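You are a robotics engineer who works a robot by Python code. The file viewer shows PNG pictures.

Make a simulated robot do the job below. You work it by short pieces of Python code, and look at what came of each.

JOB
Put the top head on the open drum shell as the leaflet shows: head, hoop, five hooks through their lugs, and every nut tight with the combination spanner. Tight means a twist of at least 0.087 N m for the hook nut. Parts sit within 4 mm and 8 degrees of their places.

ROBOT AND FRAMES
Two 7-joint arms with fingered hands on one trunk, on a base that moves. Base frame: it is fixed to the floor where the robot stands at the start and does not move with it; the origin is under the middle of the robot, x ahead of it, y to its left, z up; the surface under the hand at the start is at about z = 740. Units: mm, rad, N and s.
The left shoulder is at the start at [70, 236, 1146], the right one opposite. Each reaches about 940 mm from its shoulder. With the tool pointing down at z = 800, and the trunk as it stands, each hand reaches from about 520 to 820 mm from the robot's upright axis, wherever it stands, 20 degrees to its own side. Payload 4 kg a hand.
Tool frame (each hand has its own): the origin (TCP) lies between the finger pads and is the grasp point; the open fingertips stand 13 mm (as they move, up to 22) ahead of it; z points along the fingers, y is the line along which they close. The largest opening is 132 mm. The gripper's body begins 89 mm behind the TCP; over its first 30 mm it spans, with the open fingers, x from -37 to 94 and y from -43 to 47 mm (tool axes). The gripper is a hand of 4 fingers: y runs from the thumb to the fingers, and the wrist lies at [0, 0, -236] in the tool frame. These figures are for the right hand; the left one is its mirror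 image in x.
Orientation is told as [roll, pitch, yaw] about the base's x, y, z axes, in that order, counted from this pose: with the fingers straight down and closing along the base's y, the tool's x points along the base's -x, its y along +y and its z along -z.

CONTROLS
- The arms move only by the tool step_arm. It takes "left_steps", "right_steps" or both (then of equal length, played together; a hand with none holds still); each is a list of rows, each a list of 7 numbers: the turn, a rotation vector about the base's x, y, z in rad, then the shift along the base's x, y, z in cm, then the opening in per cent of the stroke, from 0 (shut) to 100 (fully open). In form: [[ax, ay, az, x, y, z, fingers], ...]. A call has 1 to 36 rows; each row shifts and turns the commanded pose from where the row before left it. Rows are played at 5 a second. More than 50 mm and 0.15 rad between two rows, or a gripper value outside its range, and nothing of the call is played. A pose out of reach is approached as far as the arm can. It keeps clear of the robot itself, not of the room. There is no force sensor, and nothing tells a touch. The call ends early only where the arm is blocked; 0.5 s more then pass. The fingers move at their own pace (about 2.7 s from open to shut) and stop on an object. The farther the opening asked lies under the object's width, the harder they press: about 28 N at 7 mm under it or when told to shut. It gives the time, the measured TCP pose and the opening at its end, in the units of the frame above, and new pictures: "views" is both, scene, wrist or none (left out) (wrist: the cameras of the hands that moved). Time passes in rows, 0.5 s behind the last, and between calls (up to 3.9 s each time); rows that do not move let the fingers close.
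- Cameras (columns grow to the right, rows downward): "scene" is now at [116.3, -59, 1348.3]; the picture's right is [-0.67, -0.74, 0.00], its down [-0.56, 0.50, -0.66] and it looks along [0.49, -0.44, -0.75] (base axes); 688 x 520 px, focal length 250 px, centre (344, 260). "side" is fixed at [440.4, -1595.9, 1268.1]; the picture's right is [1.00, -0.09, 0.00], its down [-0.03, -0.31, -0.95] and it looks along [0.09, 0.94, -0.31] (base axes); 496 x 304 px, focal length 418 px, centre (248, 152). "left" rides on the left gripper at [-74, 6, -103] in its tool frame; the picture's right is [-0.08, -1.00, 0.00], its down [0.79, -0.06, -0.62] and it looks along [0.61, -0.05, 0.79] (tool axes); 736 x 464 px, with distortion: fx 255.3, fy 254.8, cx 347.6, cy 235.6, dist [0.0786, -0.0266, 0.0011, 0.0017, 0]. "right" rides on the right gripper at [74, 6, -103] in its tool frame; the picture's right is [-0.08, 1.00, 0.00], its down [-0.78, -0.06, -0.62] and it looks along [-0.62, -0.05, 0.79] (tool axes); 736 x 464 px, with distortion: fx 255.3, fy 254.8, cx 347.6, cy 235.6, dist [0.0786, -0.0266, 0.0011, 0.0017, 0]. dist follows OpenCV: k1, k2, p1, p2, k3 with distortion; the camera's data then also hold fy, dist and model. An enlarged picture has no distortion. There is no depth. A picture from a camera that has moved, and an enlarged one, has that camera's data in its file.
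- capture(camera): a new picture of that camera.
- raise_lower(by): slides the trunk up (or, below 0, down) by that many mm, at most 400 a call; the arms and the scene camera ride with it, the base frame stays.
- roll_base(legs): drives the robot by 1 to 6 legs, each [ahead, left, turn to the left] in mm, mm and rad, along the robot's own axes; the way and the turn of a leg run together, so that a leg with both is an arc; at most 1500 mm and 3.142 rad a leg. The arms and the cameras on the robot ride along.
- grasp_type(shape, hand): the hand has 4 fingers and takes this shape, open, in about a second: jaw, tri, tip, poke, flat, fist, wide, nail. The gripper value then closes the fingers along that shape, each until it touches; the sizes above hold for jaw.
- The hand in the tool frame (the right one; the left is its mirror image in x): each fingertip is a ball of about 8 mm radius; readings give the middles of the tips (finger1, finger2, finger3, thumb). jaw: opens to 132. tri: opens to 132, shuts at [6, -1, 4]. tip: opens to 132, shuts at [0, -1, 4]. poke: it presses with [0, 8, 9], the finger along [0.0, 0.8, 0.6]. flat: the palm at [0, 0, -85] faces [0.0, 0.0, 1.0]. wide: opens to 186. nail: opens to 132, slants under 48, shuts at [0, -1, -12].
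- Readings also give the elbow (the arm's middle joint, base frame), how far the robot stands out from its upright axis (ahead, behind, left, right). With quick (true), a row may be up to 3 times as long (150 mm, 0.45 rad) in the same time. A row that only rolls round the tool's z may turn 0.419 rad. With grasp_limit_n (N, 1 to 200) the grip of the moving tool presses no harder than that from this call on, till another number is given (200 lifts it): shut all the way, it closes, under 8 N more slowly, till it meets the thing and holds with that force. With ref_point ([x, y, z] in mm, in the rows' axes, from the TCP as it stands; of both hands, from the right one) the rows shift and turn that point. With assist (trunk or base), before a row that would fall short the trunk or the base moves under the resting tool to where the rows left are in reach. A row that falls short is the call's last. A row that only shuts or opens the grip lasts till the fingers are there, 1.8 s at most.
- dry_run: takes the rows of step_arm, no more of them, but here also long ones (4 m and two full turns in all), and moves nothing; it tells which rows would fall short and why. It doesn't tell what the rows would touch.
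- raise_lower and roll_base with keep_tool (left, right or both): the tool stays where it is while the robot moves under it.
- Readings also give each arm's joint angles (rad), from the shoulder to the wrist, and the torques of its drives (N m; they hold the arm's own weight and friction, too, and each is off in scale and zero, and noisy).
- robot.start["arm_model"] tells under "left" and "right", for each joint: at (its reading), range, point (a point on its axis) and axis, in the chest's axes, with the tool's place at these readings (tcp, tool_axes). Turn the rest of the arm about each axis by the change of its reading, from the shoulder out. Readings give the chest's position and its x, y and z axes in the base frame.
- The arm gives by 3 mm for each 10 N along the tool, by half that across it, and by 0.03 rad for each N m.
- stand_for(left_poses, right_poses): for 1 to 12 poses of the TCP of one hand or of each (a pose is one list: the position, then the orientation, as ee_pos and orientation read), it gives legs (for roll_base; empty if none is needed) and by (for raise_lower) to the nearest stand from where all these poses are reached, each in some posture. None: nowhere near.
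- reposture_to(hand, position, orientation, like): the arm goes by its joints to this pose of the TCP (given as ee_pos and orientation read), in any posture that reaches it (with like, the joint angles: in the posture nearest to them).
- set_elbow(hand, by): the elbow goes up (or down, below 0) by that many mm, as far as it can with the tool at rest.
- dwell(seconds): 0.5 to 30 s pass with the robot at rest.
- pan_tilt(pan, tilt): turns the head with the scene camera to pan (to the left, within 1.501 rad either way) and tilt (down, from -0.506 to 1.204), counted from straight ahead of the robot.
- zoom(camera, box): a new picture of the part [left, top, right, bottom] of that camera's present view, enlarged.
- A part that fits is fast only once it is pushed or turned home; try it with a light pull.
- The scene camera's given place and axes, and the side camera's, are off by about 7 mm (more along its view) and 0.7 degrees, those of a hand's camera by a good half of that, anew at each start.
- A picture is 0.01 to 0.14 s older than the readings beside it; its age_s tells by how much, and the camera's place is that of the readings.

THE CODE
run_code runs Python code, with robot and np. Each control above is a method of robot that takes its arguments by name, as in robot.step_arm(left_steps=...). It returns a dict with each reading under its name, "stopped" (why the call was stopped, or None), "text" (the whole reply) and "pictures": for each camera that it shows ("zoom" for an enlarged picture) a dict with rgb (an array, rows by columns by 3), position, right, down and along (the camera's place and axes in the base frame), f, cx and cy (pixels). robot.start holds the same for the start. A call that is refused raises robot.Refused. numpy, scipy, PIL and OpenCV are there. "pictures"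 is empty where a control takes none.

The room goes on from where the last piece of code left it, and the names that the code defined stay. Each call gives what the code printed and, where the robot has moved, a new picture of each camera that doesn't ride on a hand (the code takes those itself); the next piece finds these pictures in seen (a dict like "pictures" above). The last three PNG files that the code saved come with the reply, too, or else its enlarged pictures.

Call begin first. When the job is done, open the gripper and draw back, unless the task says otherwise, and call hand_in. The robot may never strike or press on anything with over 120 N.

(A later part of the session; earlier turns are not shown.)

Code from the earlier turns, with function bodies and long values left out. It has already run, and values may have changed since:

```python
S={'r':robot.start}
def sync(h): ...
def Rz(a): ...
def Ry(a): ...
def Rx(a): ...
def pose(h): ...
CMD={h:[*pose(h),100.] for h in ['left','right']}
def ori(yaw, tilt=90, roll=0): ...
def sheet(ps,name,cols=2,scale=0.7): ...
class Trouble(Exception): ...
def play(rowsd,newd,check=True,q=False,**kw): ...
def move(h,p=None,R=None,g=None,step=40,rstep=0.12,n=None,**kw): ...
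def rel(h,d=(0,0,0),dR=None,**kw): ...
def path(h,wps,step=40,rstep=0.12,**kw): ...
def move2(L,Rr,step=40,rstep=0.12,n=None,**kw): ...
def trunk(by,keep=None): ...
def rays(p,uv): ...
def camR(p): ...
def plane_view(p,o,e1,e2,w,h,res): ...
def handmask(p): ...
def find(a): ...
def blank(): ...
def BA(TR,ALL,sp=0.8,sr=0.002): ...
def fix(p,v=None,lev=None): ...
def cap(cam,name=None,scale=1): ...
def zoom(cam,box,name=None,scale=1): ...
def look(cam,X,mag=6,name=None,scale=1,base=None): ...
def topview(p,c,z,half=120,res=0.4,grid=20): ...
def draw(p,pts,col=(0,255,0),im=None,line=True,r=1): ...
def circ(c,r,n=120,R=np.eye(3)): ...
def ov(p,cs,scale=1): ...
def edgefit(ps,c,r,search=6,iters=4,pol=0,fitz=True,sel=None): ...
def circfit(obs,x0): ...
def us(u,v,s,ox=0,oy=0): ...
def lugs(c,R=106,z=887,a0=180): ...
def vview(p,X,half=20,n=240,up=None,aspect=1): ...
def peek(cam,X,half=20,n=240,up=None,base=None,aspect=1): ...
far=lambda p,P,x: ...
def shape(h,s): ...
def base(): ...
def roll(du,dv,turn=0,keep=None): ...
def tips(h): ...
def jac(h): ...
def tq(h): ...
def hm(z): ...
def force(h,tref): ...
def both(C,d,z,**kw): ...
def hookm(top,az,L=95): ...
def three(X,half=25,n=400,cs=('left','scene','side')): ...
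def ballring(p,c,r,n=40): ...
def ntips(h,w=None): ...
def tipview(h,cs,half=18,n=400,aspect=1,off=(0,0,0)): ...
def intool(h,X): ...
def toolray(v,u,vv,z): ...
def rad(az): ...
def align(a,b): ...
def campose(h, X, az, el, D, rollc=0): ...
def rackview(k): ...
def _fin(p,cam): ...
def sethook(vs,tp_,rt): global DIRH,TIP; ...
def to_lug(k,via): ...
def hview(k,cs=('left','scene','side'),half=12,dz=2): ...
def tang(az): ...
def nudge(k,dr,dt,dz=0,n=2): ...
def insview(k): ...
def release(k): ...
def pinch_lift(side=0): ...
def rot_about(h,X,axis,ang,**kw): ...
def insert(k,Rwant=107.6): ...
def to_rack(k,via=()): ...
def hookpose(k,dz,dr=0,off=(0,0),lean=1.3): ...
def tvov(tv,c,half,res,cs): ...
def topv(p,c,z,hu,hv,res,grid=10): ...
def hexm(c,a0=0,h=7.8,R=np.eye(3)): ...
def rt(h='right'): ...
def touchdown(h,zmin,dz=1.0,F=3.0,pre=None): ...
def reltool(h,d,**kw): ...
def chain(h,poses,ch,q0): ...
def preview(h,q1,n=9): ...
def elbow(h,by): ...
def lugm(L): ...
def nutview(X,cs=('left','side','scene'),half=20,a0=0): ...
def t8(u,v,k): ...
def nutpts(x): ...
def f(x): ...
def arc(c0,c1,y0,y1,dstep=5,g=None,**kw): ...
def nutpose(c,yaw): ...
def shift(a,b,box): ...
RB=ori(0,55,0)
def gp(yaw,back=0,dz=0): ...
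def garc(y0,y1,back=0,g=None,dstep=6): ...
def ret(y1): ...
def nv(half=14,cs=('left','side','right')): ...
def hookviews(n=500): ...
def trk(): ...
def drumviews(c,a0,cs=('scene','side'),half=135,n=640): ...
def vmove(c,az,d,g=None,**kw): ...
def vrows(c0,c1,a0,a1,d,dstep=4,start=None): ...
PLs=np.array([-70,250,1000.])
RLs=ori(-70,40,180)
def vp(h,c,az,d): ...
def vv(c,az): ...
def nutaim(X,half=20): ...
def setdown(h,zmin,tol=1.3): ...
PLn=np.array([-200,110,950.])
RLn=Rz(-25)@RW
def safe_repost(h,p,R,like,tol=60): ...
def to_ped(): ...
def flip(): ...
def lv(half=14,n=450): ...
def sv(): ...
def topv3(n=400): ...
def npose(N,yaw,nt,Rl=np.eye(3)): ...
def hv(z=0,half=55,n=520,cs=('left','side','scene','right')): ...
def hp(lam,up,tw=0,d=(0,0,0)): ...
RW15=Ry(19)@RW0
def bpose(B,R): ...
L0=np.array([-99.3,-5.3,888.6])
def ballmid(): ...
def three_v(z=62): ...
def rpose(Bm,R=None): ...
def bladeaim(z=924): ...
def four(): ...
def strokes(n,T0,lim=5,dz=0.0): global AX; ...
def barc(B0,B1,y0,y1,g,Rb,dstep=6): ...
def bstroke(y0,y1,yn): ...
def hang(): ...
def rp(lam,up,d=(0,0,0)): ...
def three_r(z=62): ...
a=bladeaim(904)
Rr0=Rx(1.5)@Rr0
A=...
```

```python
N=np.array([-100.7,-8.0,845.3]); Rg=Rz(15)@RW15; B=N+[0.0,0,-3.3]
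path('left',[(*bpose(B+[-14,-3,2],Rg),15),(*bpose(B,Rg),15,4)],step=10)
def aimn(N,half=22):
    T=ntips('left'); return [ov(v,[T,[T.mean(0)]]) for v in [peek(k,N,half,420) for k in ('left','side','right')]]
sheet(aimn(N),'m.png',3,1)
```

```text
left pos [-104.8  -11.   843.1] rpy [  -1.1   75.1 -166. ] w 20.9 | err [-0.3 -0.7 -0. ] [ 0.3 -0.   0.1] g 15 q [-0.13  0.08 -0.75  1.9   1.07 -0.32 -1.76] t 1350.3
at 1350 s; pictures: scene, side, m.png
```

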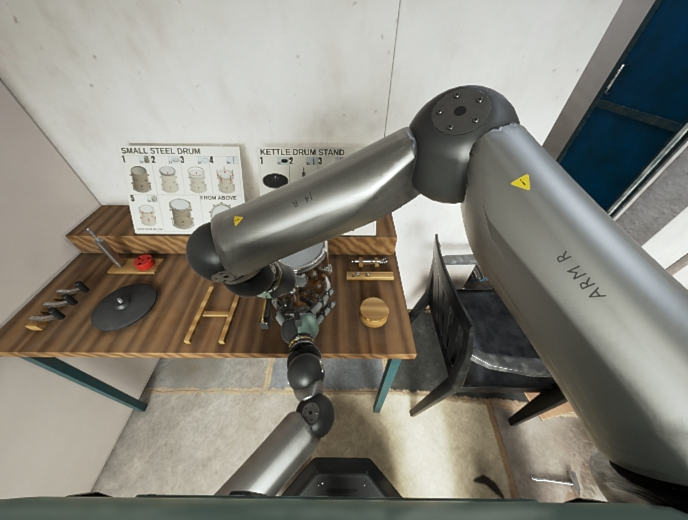

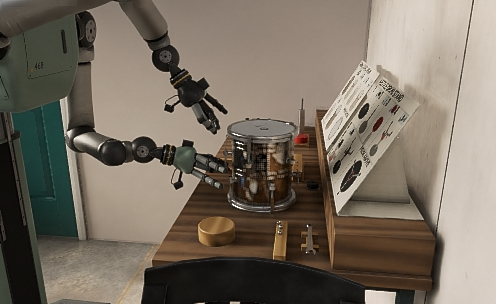

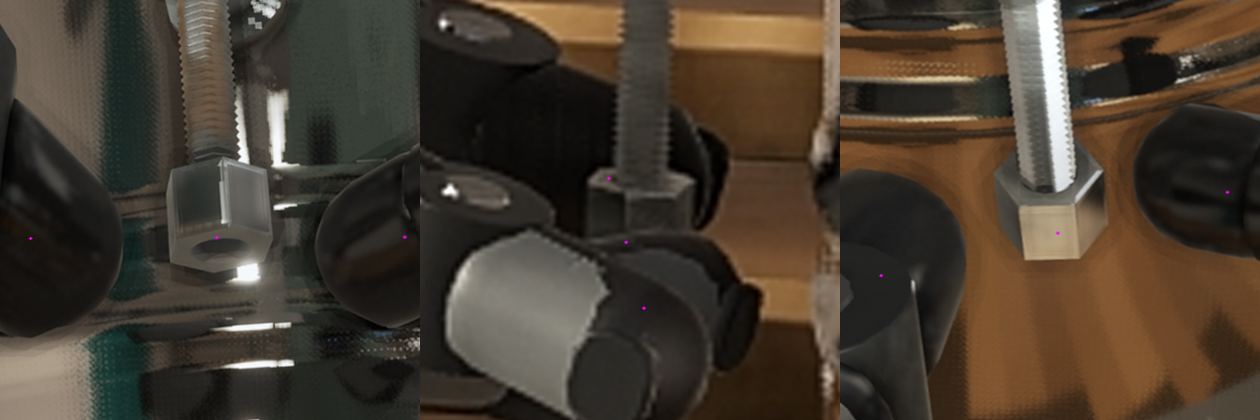

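```python
rel('left',[0,0,-0.8],n=1,q=True)
path('left',[(None,None,0,2),(None,None,0,5)],grasp_limit_n=5); print(np.array(S['r']['left_fingertips']).round(1))
sheet(hv(0,cs=('left','side','right')),'m.png',3,1); sheet(aimn(N,16),'m2.png',3,0.8)
```

```text
left pos [-104.6  -10.1  843. ] rpy [  -1.1   75.1 -166. ] w 6.6 | err [-0.1  0.1  0.7] [ 0.3 -0.   0.1] g 0 q [-0.13  0.08 -0.75  1.9   1.07 -0.32 -1.75] t 1353.4
[[-23.2  91.3  -1.3]
 [ -0.6   9.9   5.9]
 [ 23.1  83.3   0.6]
 [  0.1 -14.5   2.9]]
at 1353 s; pictures: scene, side, m.png, m2.png
```

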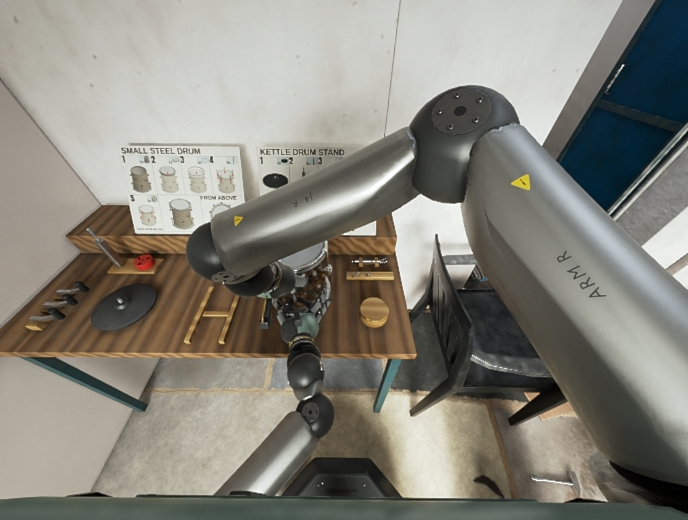

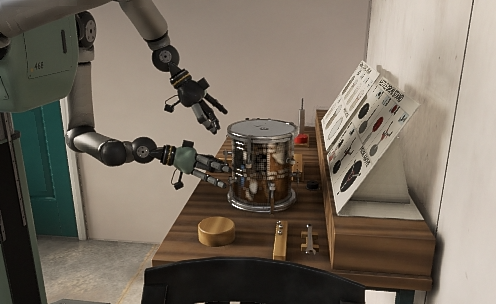

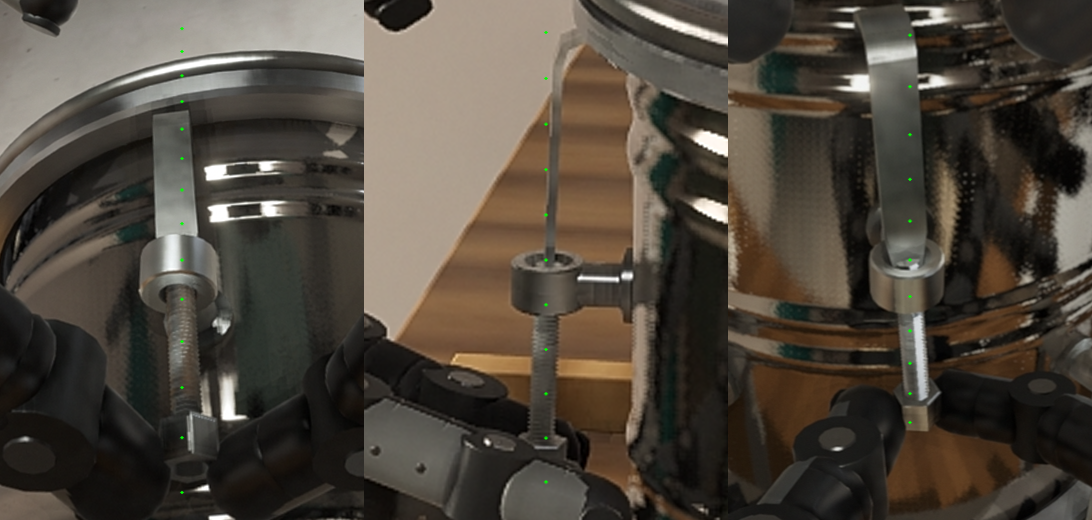

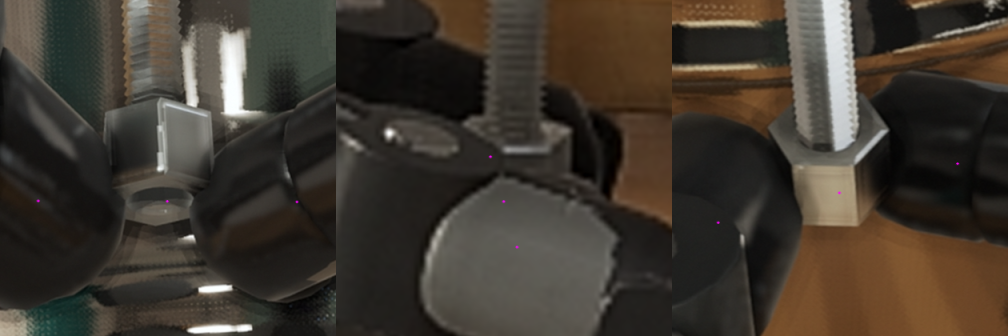

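```python
P=np.array([-99.6,-6.0,883.6]); p0,R0h=CMD['left'][0].copy(),CMD['left'][1].copy(); Rfix=Rz(-10)@Rx(3)@Ry(-1.5)
path('left',[(*hp(0,1.0),0,3),(*hp(5,1.2),0,3),(*hp(9.5,1.5),0,4)]); print(cap('left')['position'].round(0))
def three_l(z=62,z2=-25): return [peek('side',L0+[3,0,z],20,400),peek('right',L0+[0,0,15],50,400),peek('side',L0+[3,0,z2],32,400)]
sheet(three_l(58),'m.png',3,0.9)
```

```text
left pos [-95.9  -7.9 844.2] rpy [-23.3  86.5 162.1] w 6.6 | err [ 1.1 -0.5  0.8] [-0.3 -0.1 -0.1] g 0 q [-0.14  0.27 -0.77  1.84  0.89 -0.12 -1.53] t 1355.7
[-203.  -20.  770.]
at 1356 s; pictures: scene, side, m.png
```

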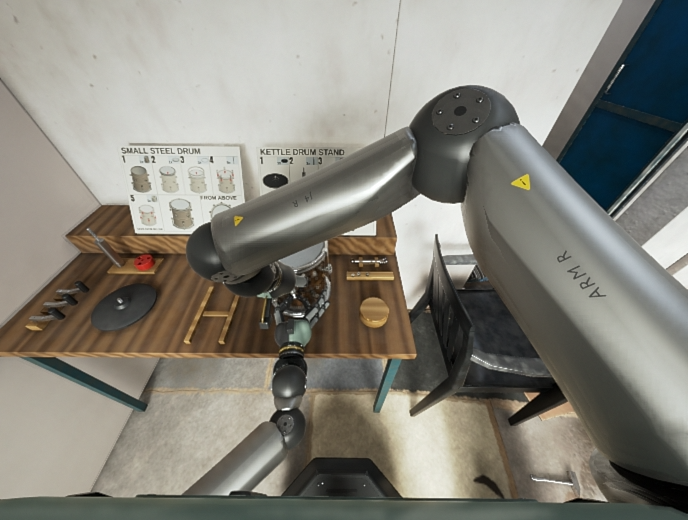

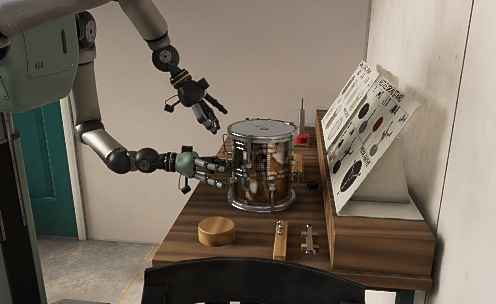

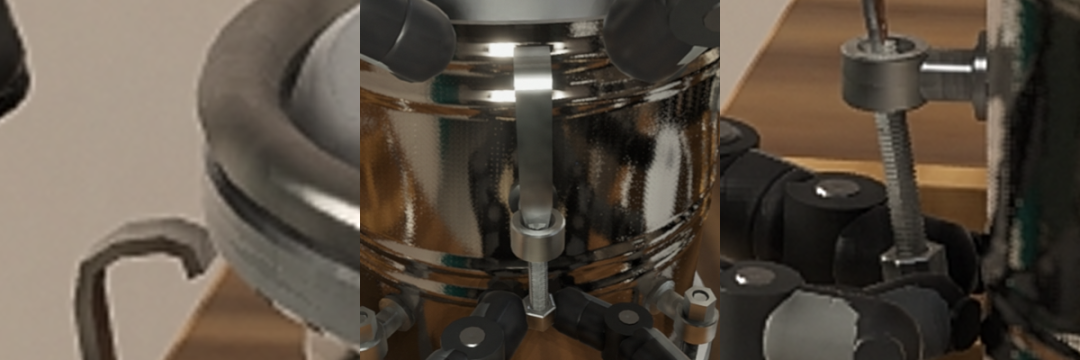

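```python
path('left',[(*hp(10.5,3.5),0,2),(*hp(11,8),0,3)]); a=three_l(62)
sheet(a,'m.png',3,0.9)
```

```text
left pos [-97.1  -7.9 849.6] rpy [-40.   87.7 145.3] w 6.6 | err [ 0.2 -0.5 -0.3] [-0.  -0.1 -0.1] g 0 q [-0.14  0.27 -0.77  1.84  0.89 -0.09 -1.53] t 1356.8
at 1357 s; pictures: scene, side, m.png
```

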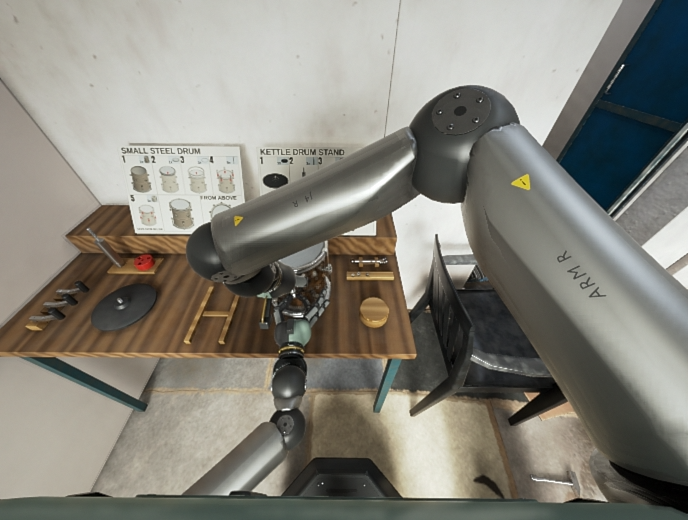

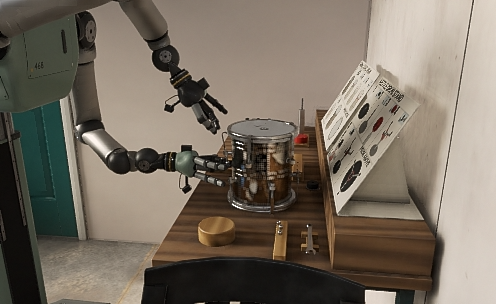

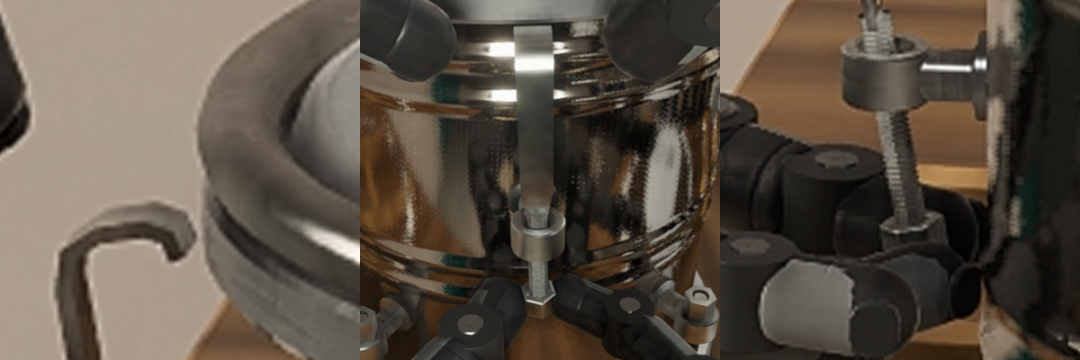

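```python
path('left',[(*hp(10.5,16),0,3),(*hp(9,26),0,4)])
sheet(four(),'m.png',4,0.85)
```

```text
left pos [-100.3   -6.6  868.9] rpy [-20.8  86.1 164.5] w 6.6 | err [0.9 0.8 1.3] [-0.3 -0.1 -0.1] g 0 q [-0.14  0.28 -0.78  1.94  0.91 -0.18 -1.59] t 1358.5
at 1358 s; pictures: scene, side, m.png
```

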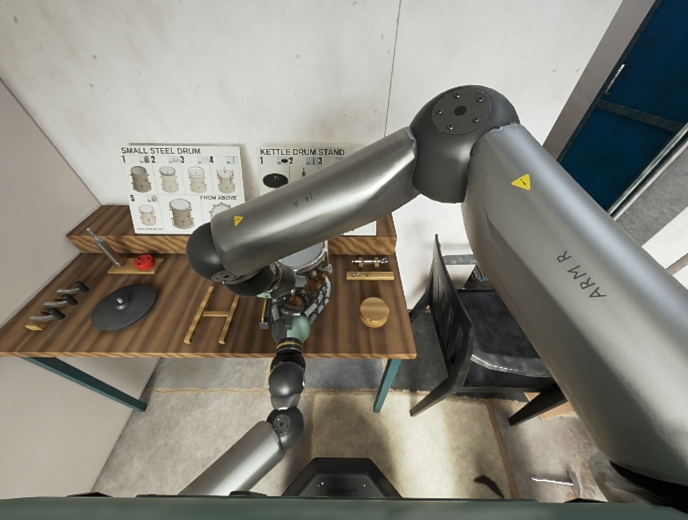

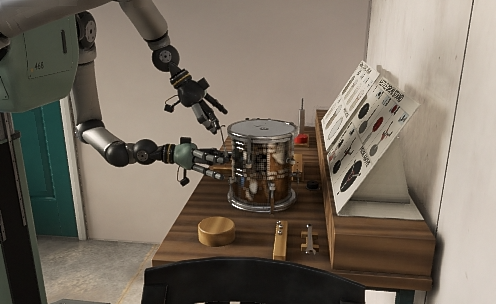

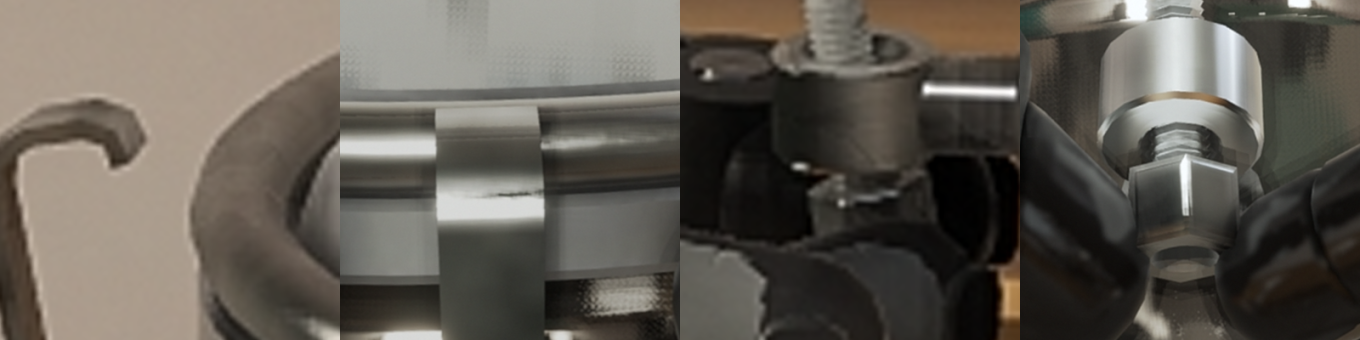

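```python
Rfix=Rx(0.8)@Rfix
path('left',[(*hp(6,28.2),0,3)]); a=four()
path('left',[(*hp(3.5,29.2),0,3)]); b=four()
sheet(a+b,'m.png',4,0.85)
```

```text
left pos [-102.8   -6.2  870.4] rpy [-20.7  83.  165. ] w 6.6 | err [-0.5  0.6  0.5] [-0.3 -0.2  0.2] g 0 q [-0.14  0.28 -0.77  1.98  0.92 -0.26 -1.65] t 1359.3
left pos [-103.8   -7.   871.7] rpy [-17.9  80.5 167.8] w 6.6 | err [-0.9 -0.2  0.7] [-0.1 -0.2  0.3] g 0 q [-0.14  0.27 -0.77  2.    0.92 -0.32 -1.68] t 1360.3
at 1360 s; pictures: scene, side, m.png
```

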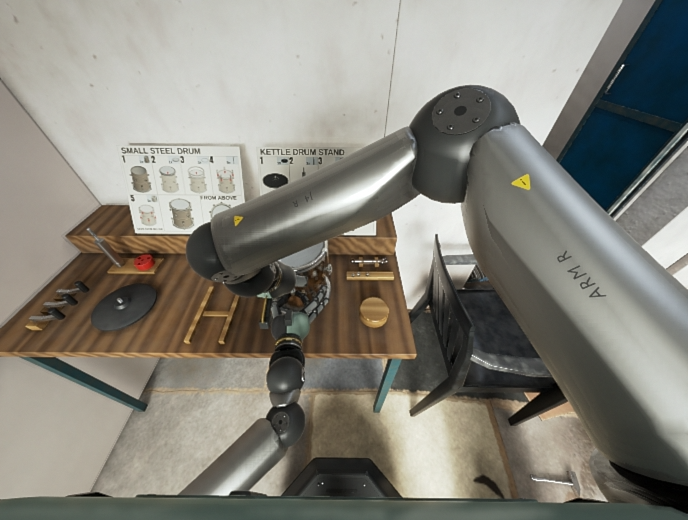

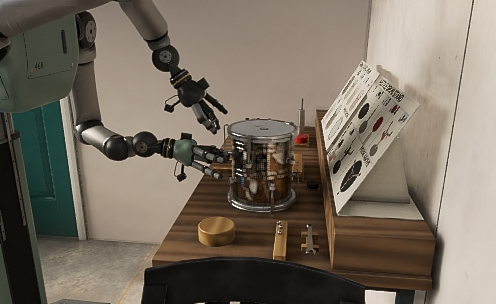

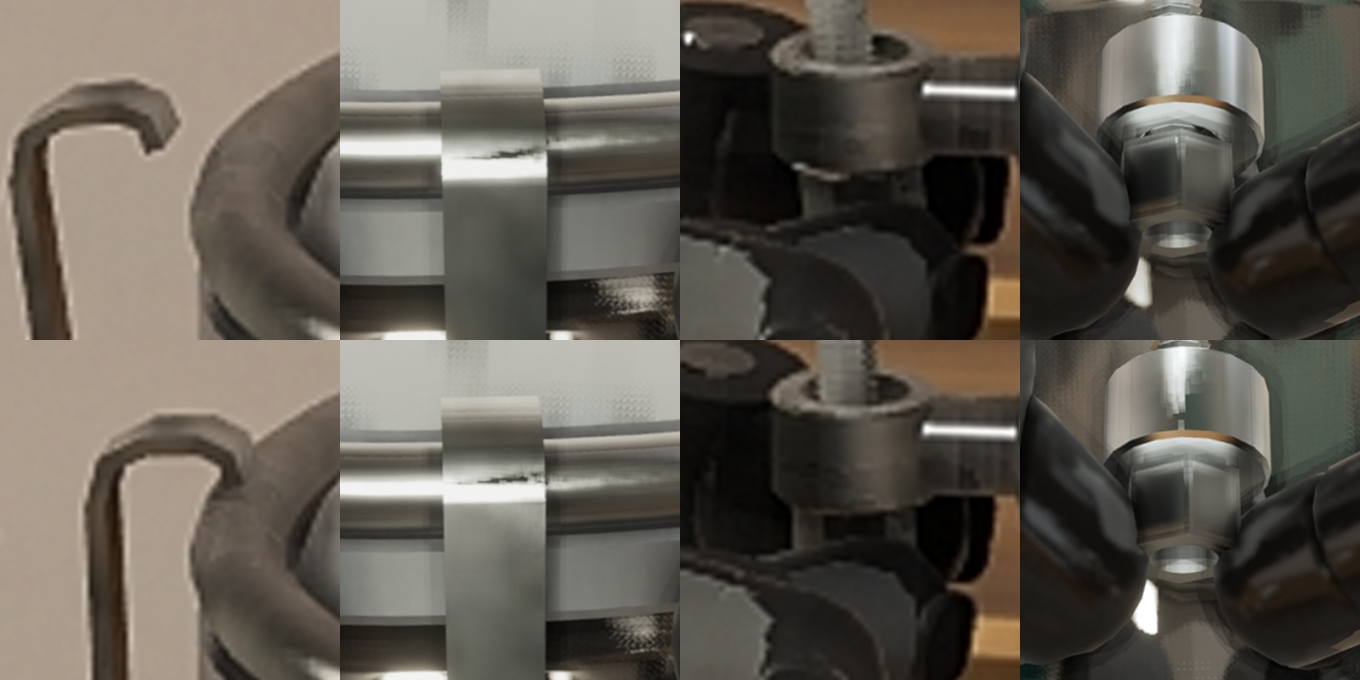

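```python
path('left',[(*hp(0.5,29.3),0,3)]); a=four()
sheet(a,'m.png',4,0.85)
```

```text
left pos [-104.2   -7.1  872. ] rpy [-14.7  77.9 171.1] w 6.6 | err [-0.6 -0.3  0.7] [-0.2 -0.5  0.4] g 0 q [-0.14  0.26 -0.76  2.03  0.93 -0.39 -1.72] t 1361.2
at 1361 s; pictures: scene, side, m.png
```

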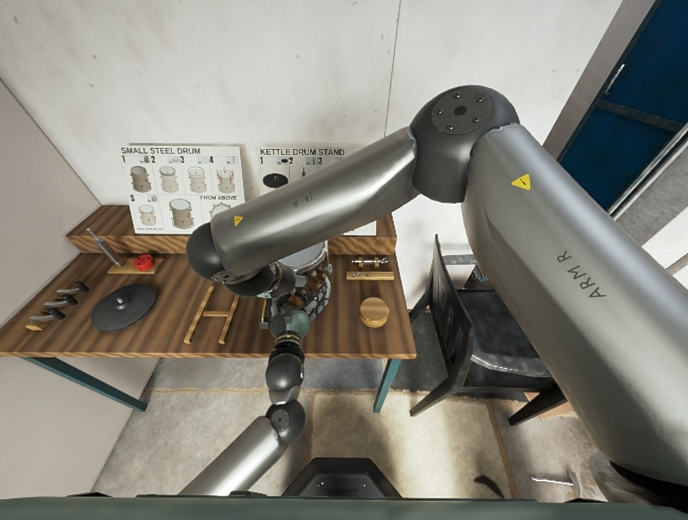

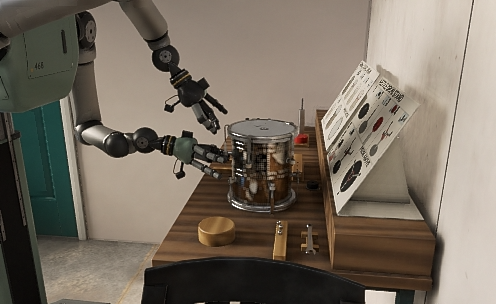

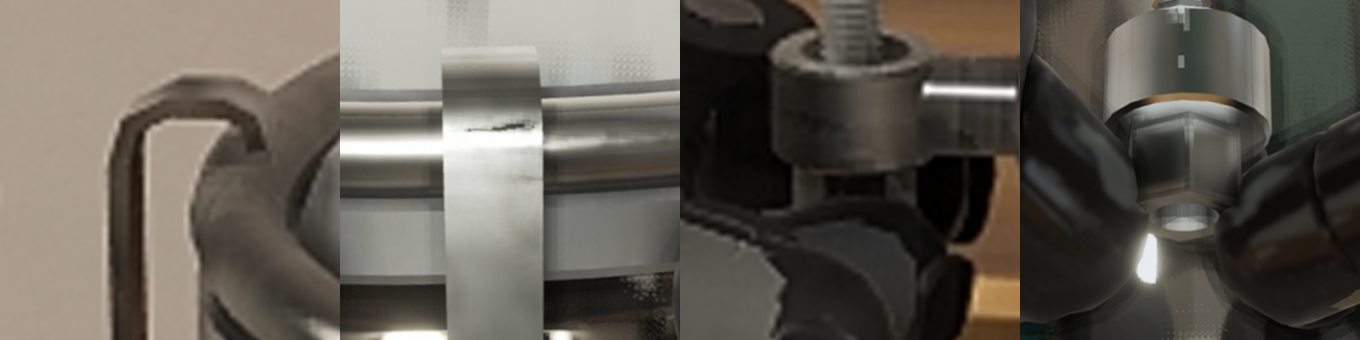

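```python
path('left',[(*hp(-1,28.3,0,(0.5,0,0)),0,2),(*hp(-1.5,27.0,0,(0.7,0,0)),0,2)]); a=four()
move('left',g=13,n=3,q=True)
sheet(a+four(),'m.png',4,0.85)
```

```text
left pos [-103.2   -7.5  869.6] rpy [-14.3  75.3 170.9] w 6.6 | err [ 0.2 -0.6  0.4] [ 0.1  0.1 -0.2] g 0 q [-0.13  0.26 -0.75  2.05  0.93 -0.45 -1.75] t 1362.5
at 1364 s; pictures: scene, side, m.png
```

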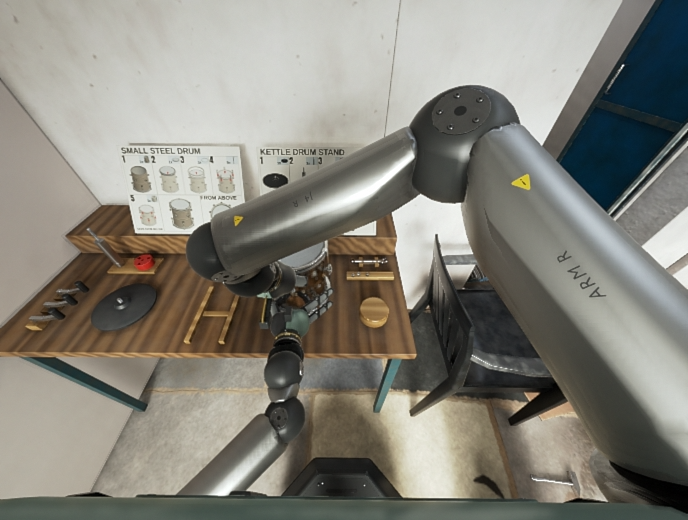

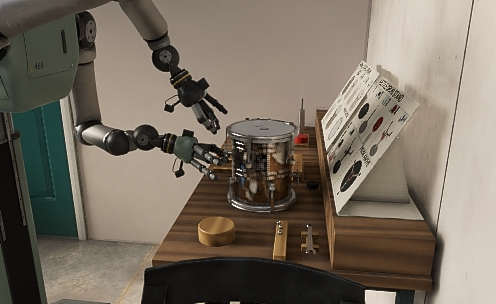

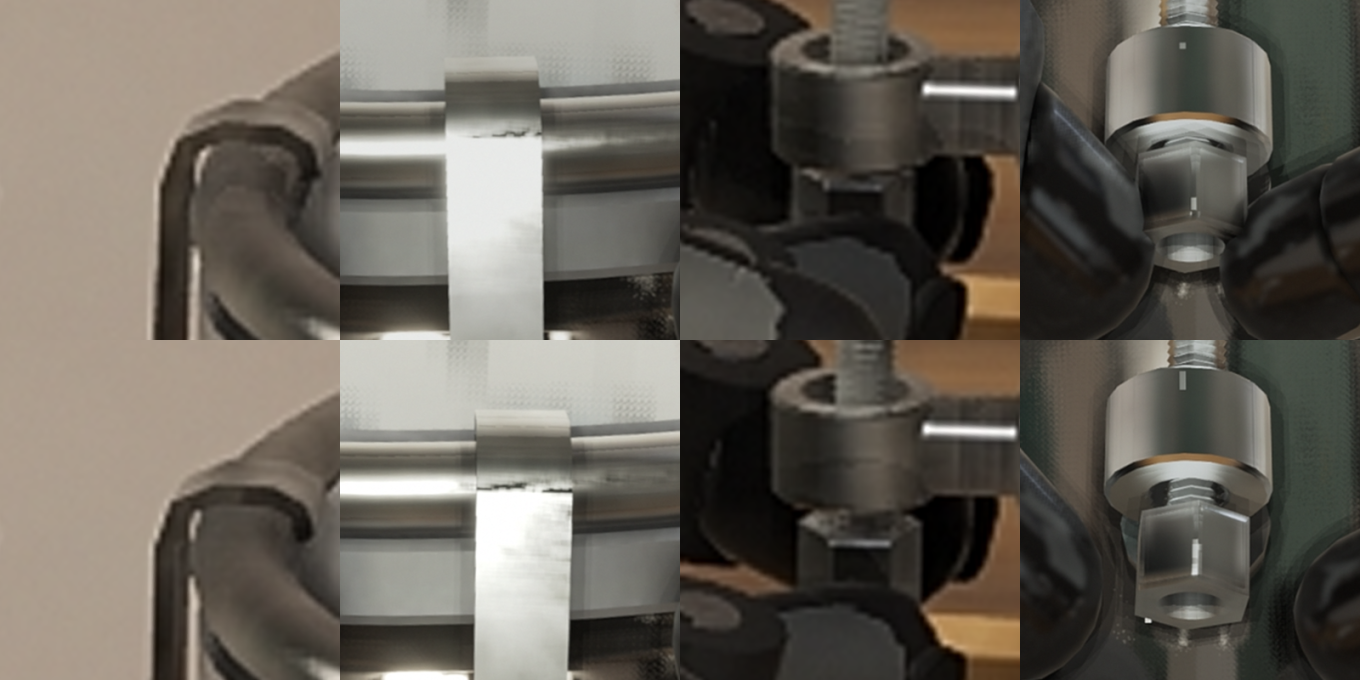

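```python
move('right',g=4,n=4,q=True,grasp_limit_n=30)
Bm=np.array([-107.5,-7.3,930.])
path('right',[(*rpose(Bm+[-10,0,6]),4),(*rpose(Bm+[-2,0,0]),4,3)],step=12)
sheet(bladeaim(930),'m.png',3,1)
```

```text
right pos [-112.5   -5.6  934.4] rpy [ -0.2 -34.9   0.1] w 4.9 | err [-0.4  0.7  0.8] [-0.2  0.1 -0. ] g 4 q [ 1.92 -0.3  -1.99  1.57 -1.23 -0.26  1.88] t 1367.6
at 1368 s; pictures: scene, side, m.png
```

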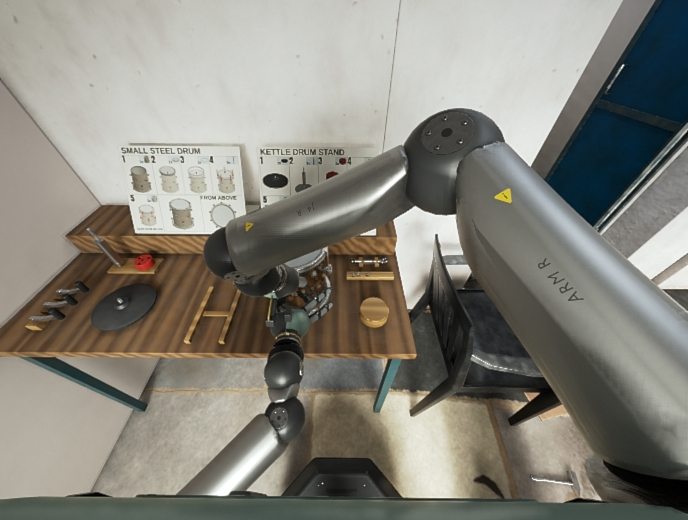

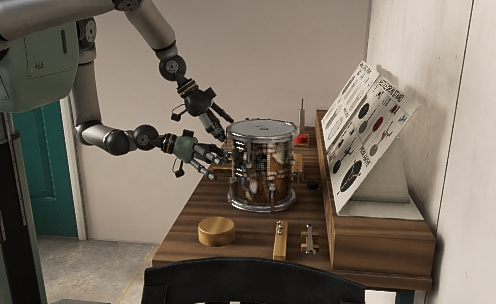

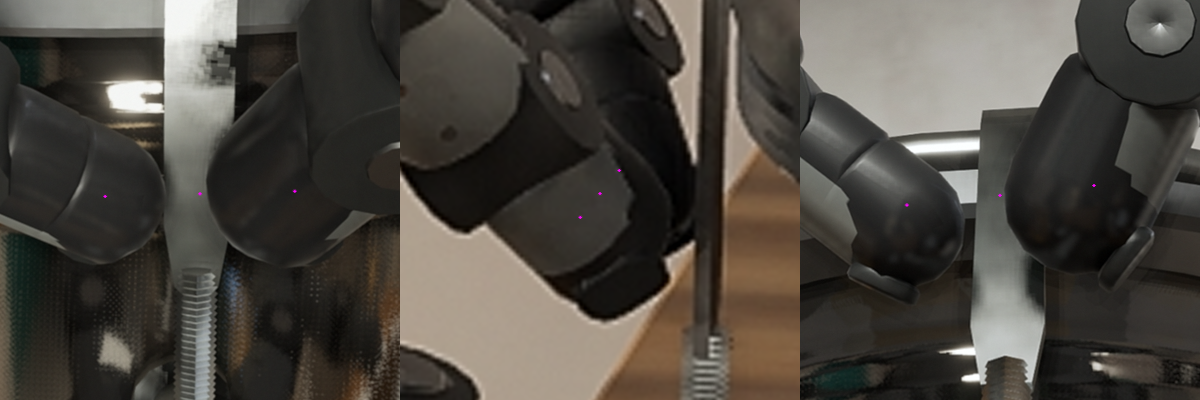

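```python
rel('right',[4.0,-1.4,0],n=3)
reltool('left',[0,0,-6],n=2,q=True)
print(pose('left')[0]-CMD['left'][0])
AX=np.array([-100.3,-5.0,871.3]); Y0,Y1=-19,25
path('left',[(*gp(0,7),13,4),(*gp(Y0,5),13,3),(*gp(Y0,1.5),12,1),(*gp(Y0),12,1),(None,None,12,1)])
sheet(bladeaim(930)+nv(),'m.png',3,0.9)
```

```text
right pos [-109.5   -7.   932.5] rpy [ -0.1 -34.9   0.1] w 4.9 | err [-1.4  0.7 -1.1] [-0.1  0.1  0. ] g 4 q [ 1.91 -0.29 -2.    1.57 -1.23 -0.26  1.87] t 1368.7
[-1.249 -0.779  1.775]
left pos [-104.6   -4.6  871.4] rpy [-179.3   85.9  -18.1] w 16.1 | err [0.2 0.3 0.6] [ 0.  -0.1  0.1] g 12 q [-0.12  0.65 -0.75  1.92  0.56  0.06 -1.15] t 1371.6
at 1372 s; pictures: scene, side, m.png
```

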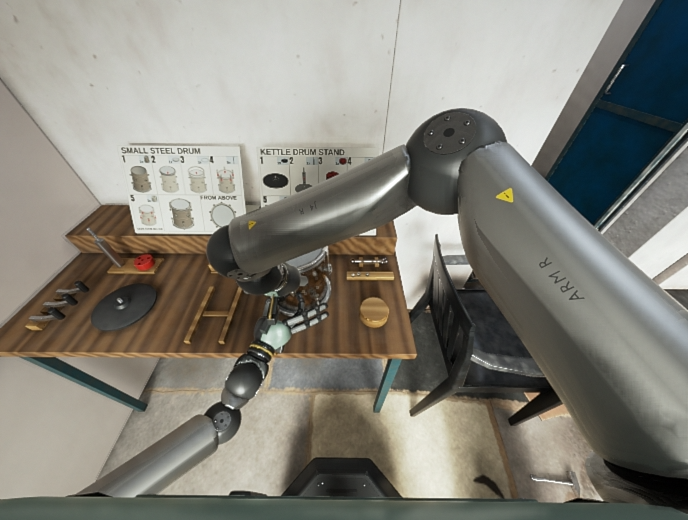

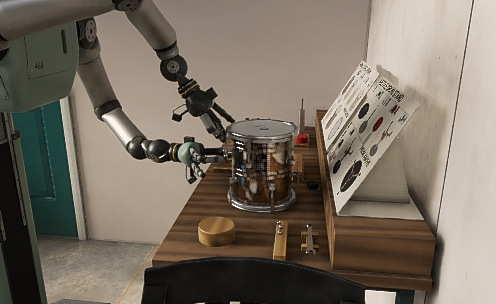

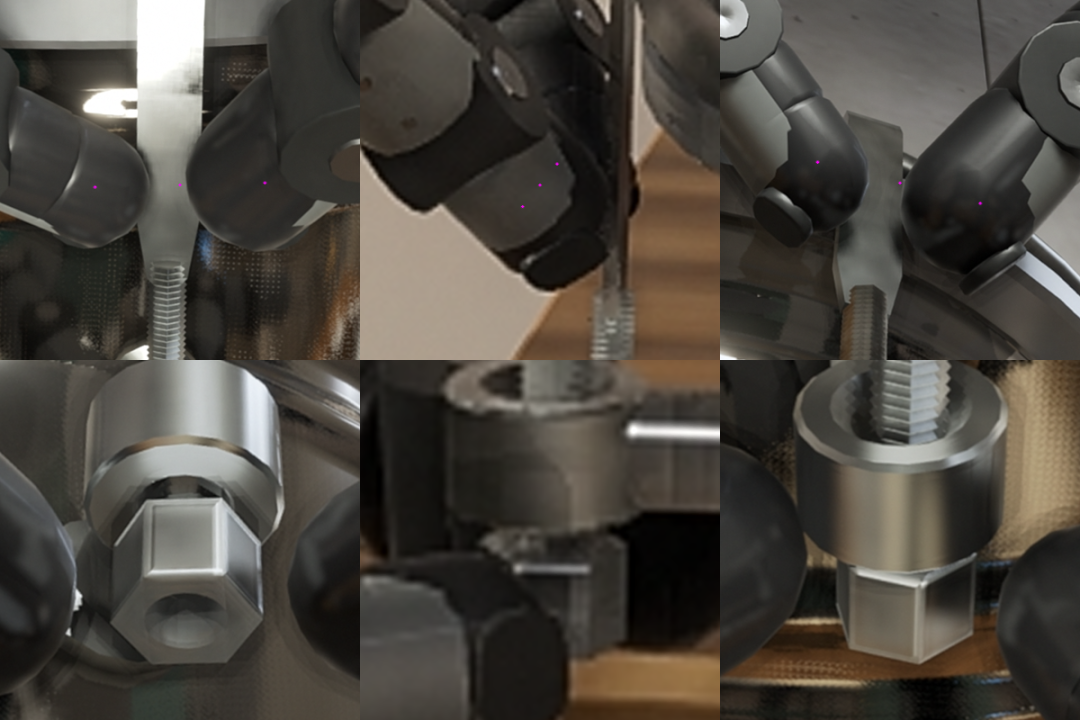

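```python
def strokes(n,T0,lim=5,wmin=4.0):
    global AX
    T0=np.array(T0,float); out=[]
    for i in range(n):
        e=T0-pose('left')[0]
        AX=AX+np.clip(e*[0.4,0.4,0.6],-1.3,1.3)+[0,0,0.3]
        path('left',[(*gp(Y0),12,1),(None,None,0,1),(None,None,0,2)]+garc(Y0,Y1,0,0),q=True,check=(i==0),grasp_limit_n=lim); w=S['r']['left_grip_width']; z1=pose('left')[0][2]
        path('left',[(None,None,12,1),(None,None,12,1)]+ret(Y1),q=True,check=(i==0)); out.append((w,e,z1))
        if w<wmin: print('narrow'); break
    print('w',[o[0] for o in out],'zend',[round(float(o[2]),1) for o in out],'mean e',np.mean([o[1] for o in out],0).round(1),'AX',AX.round(1))
T0=np.array([-104.6,-4.8,871.7])
strokes(8,T0)
sheet(nv()+[peek('right',L0+[0,0,55],26,400)],'m.png',4,0.85)
```

```text
w [8.4, 6.3, 6.0, 5.7, 7.7, 6.5, 6.8, 7.3] zend [872.6, 871.9, 871.7, 872.4, 873.1, 871.7, 872.3, 872.7] mean e [ 0.  -0.1  0.5] AX [-100.2   -5.3  876. ]
at 1425 s; pictures: scene, side, m.png
```

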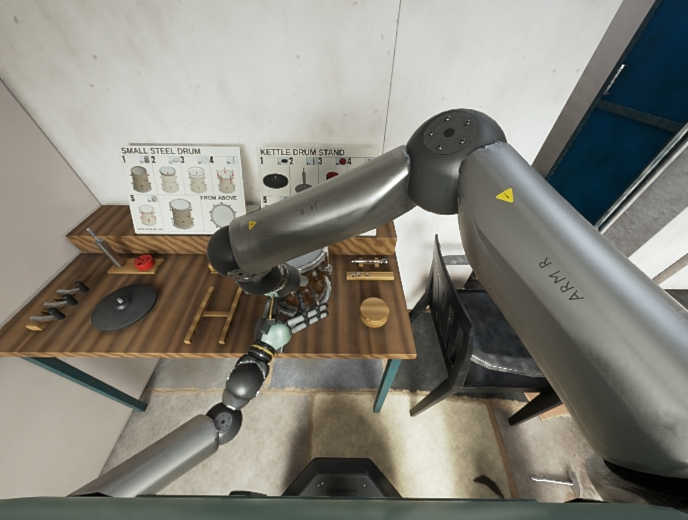

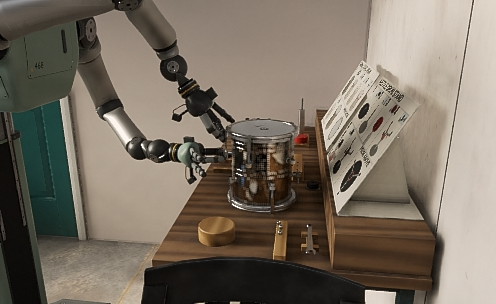

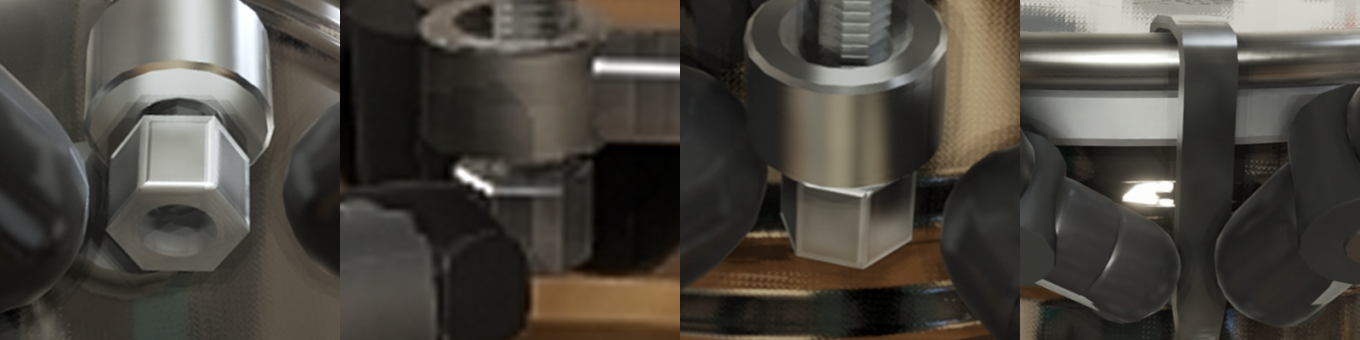

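```python
strokes(14,T0)
sheet(nv()+[peek('right',L0+[0,0,55],26,400)],'m.png',4,0.85)
```

```text
narrow
w [8.2, 5.7, 4.4, 7.9, 6.6, 5.9, 5.6, 5.6, 3.9] zend [871.5, 872.7, 872.8, 871.2, 871.7, 871.8, 873.6, 873.6, 871.4] mean e [-0.  -0.1  0.4] AX [-100.2   -5.8  881. ]
at 1486 s; pictures: scene, side, m.png
```

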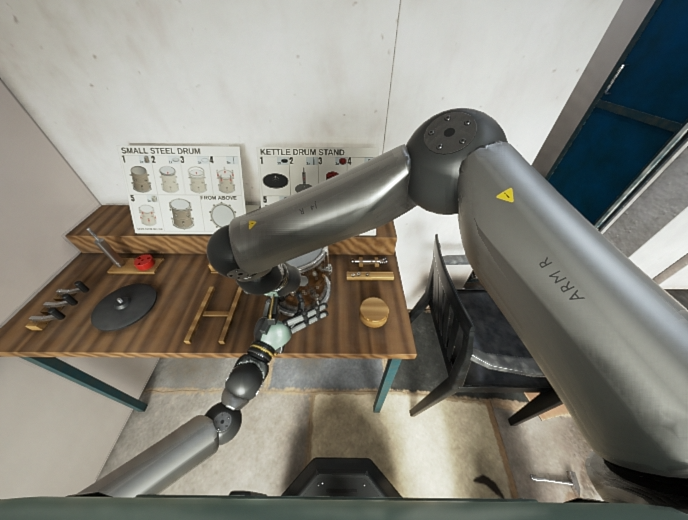

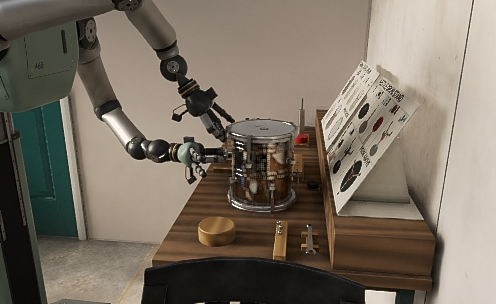

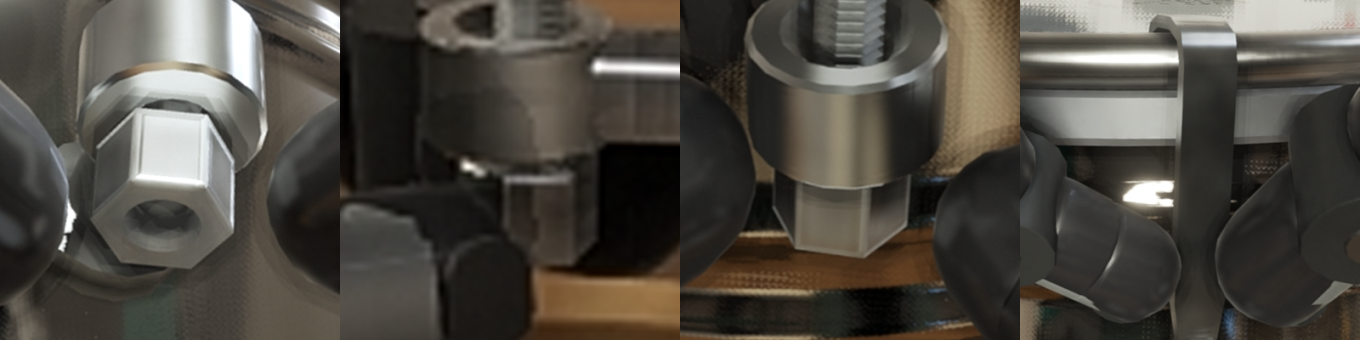

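```python
T0=np.array([-104.0,-4.8,871.9])
strokes(8,T0,wmin=2.0)
sheet(nv()+[peek('right',L0+[0,0,55],26,400)],'m.png',4,0.85)
```

```text
w [6.2, 5.3, 7.2, 8.0, 6.9, 5.8, 5.3, 6.4] zend [870.9, 871.3, 872.8, 873.9, 871.5, 872.0, 871.7, 872.0] mean e [ 0.4 -0.4  0.6] AX [-99.   -7.1 886.2]
at 1540 s; pictures: scene, side, m.png
```

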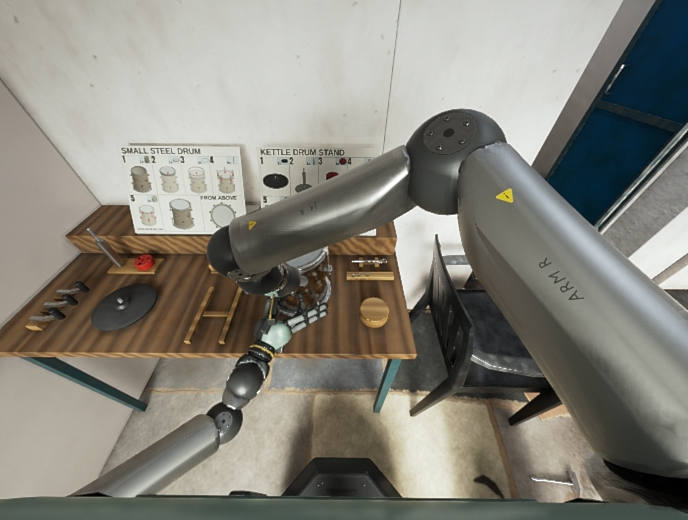

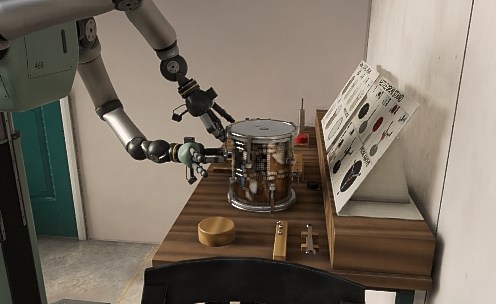

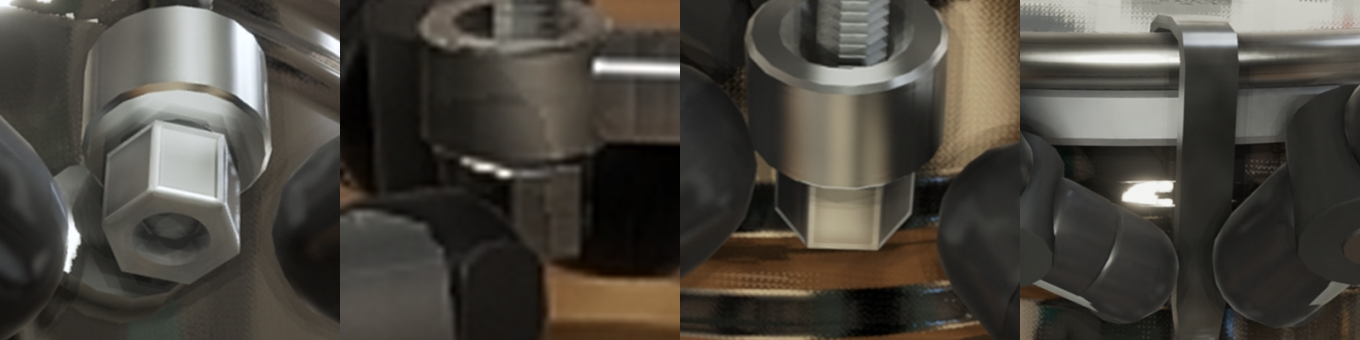

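```python
strokes(5,T0,wmin=2.0)
sheet(nv()+[peek('right',L0+[0,0,55],26,400)],'m.png',4,0.85)
```

```text
w [7.0, 6.9, 6.1, 6.9, 6.9] zend [872.9, 873.3, 872.0, 872.9, 871.6] mean e [ 0.1 -0.1  0.6] AX [-98.7  -7.2 889.6]
at 1573 s; pictures: scene, side, m.png
```

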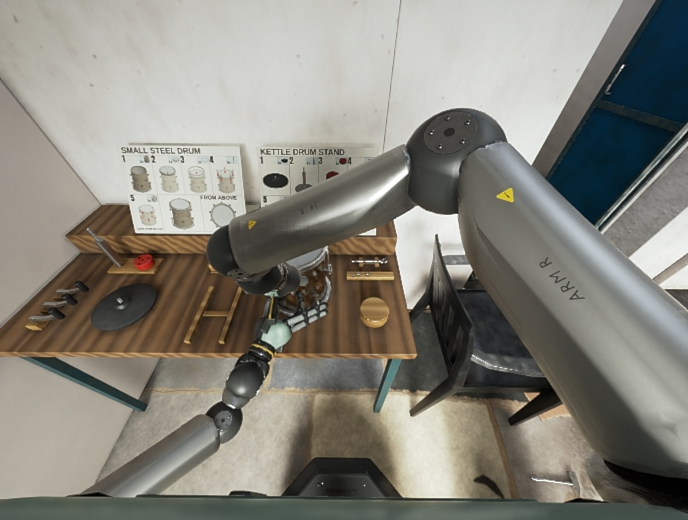

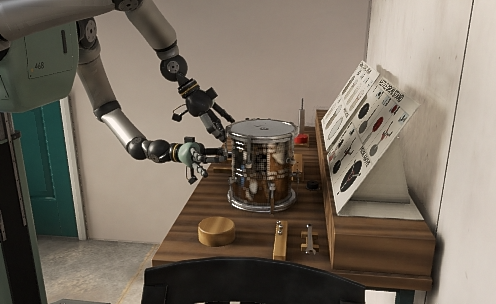

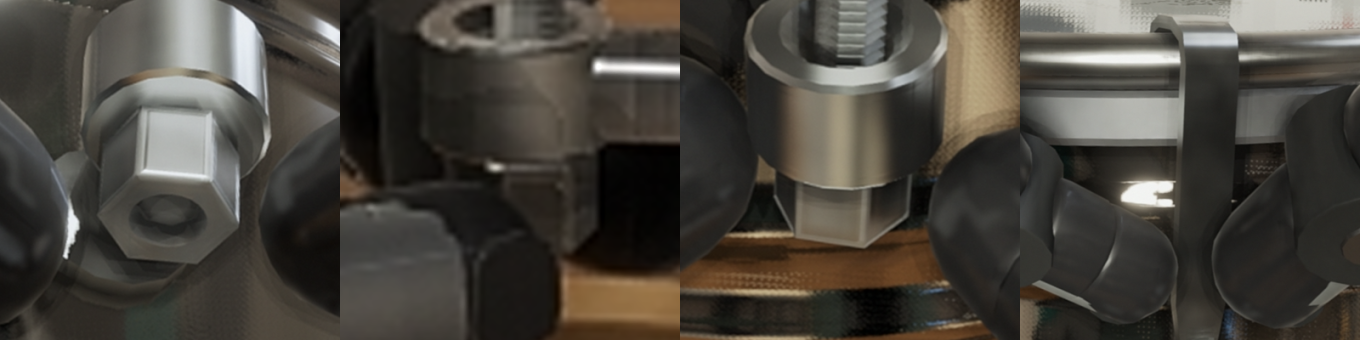

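```python
QLh=[0.6,1.37,-1.9,2.22,1.16,0.11,-0.78]
def leave_front():
    sync('left'); sync('right')
    reltool('left',[0,0,-45],step=15,q=True); reltool('right',[0,0,-35],step=15,q=True)
    path('right',[([-160,-30,1000],ori(10,55,0),22),([-130,-230,980],ori(50,52,0),31)],step=30,rstep=0.1,q=True)
    move('left',PLn,RLn,g=31,step=30,q=True)
    safe_repost('left',PLn,RLn,QLh,90)
    move('left',PLs+[-97,-10,0],RLs,step=30,rstep=0.1)
    b,_=base(); roll(-556-b[0],-134-b[1])
leave_front()
sheet(drumviews((6.7,1.5),183.5),'m.png',2,1)
```

```text
q [ 0.04  1.37 -1.26  2.23  1.02  0.13 -0.8 ] e 0.0 dev 10
left pos [-201.   110.3  949.7] rpy [176.   86.1 -29.2] w 39.6 | err [-1.   0.3 -0.3] [-0.2  0.2 -0.2] g 31 q [-0.    1.36 -1.21  2.22  1.02  0.14 -0.8 ] t 1581.5
left pos [-166.5  241.9  999.2] rpy [  0.2  50.  110.2] w 39.8 | err [ 0.5  1.9 -0.8] [-0.   0.2 -0. ] g 31 q [-0.15  1.94 -0.31  1.82 -0.27  0.85 -0.5 ] t 1584.2
base (array([-557.144, -131.355]), np.float64(-0.028647889756541187))
left pos [ -69.5  253.5 1001. ] rpy [  0.1  50.  110.2] w 39.8 | err [0. 0. 0.] [0. 0. 0.] g 31 q [-0.14  1.94 -0.31  1.82 -0.27  0.85 -0.5 ] t 1586.0
right pos [ -31.7 -215.8  980.9] rpy [  0.4 -38.3  49.8] w 40.2 | err [0. 0. 0.] [0. 0. 0.] g 31 q [ 2.04  0.86 -2.15  2.23 -0.61 -0.17  0.41] t 1586.0
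at 1586 s; pictures: scene, side, m.png
```

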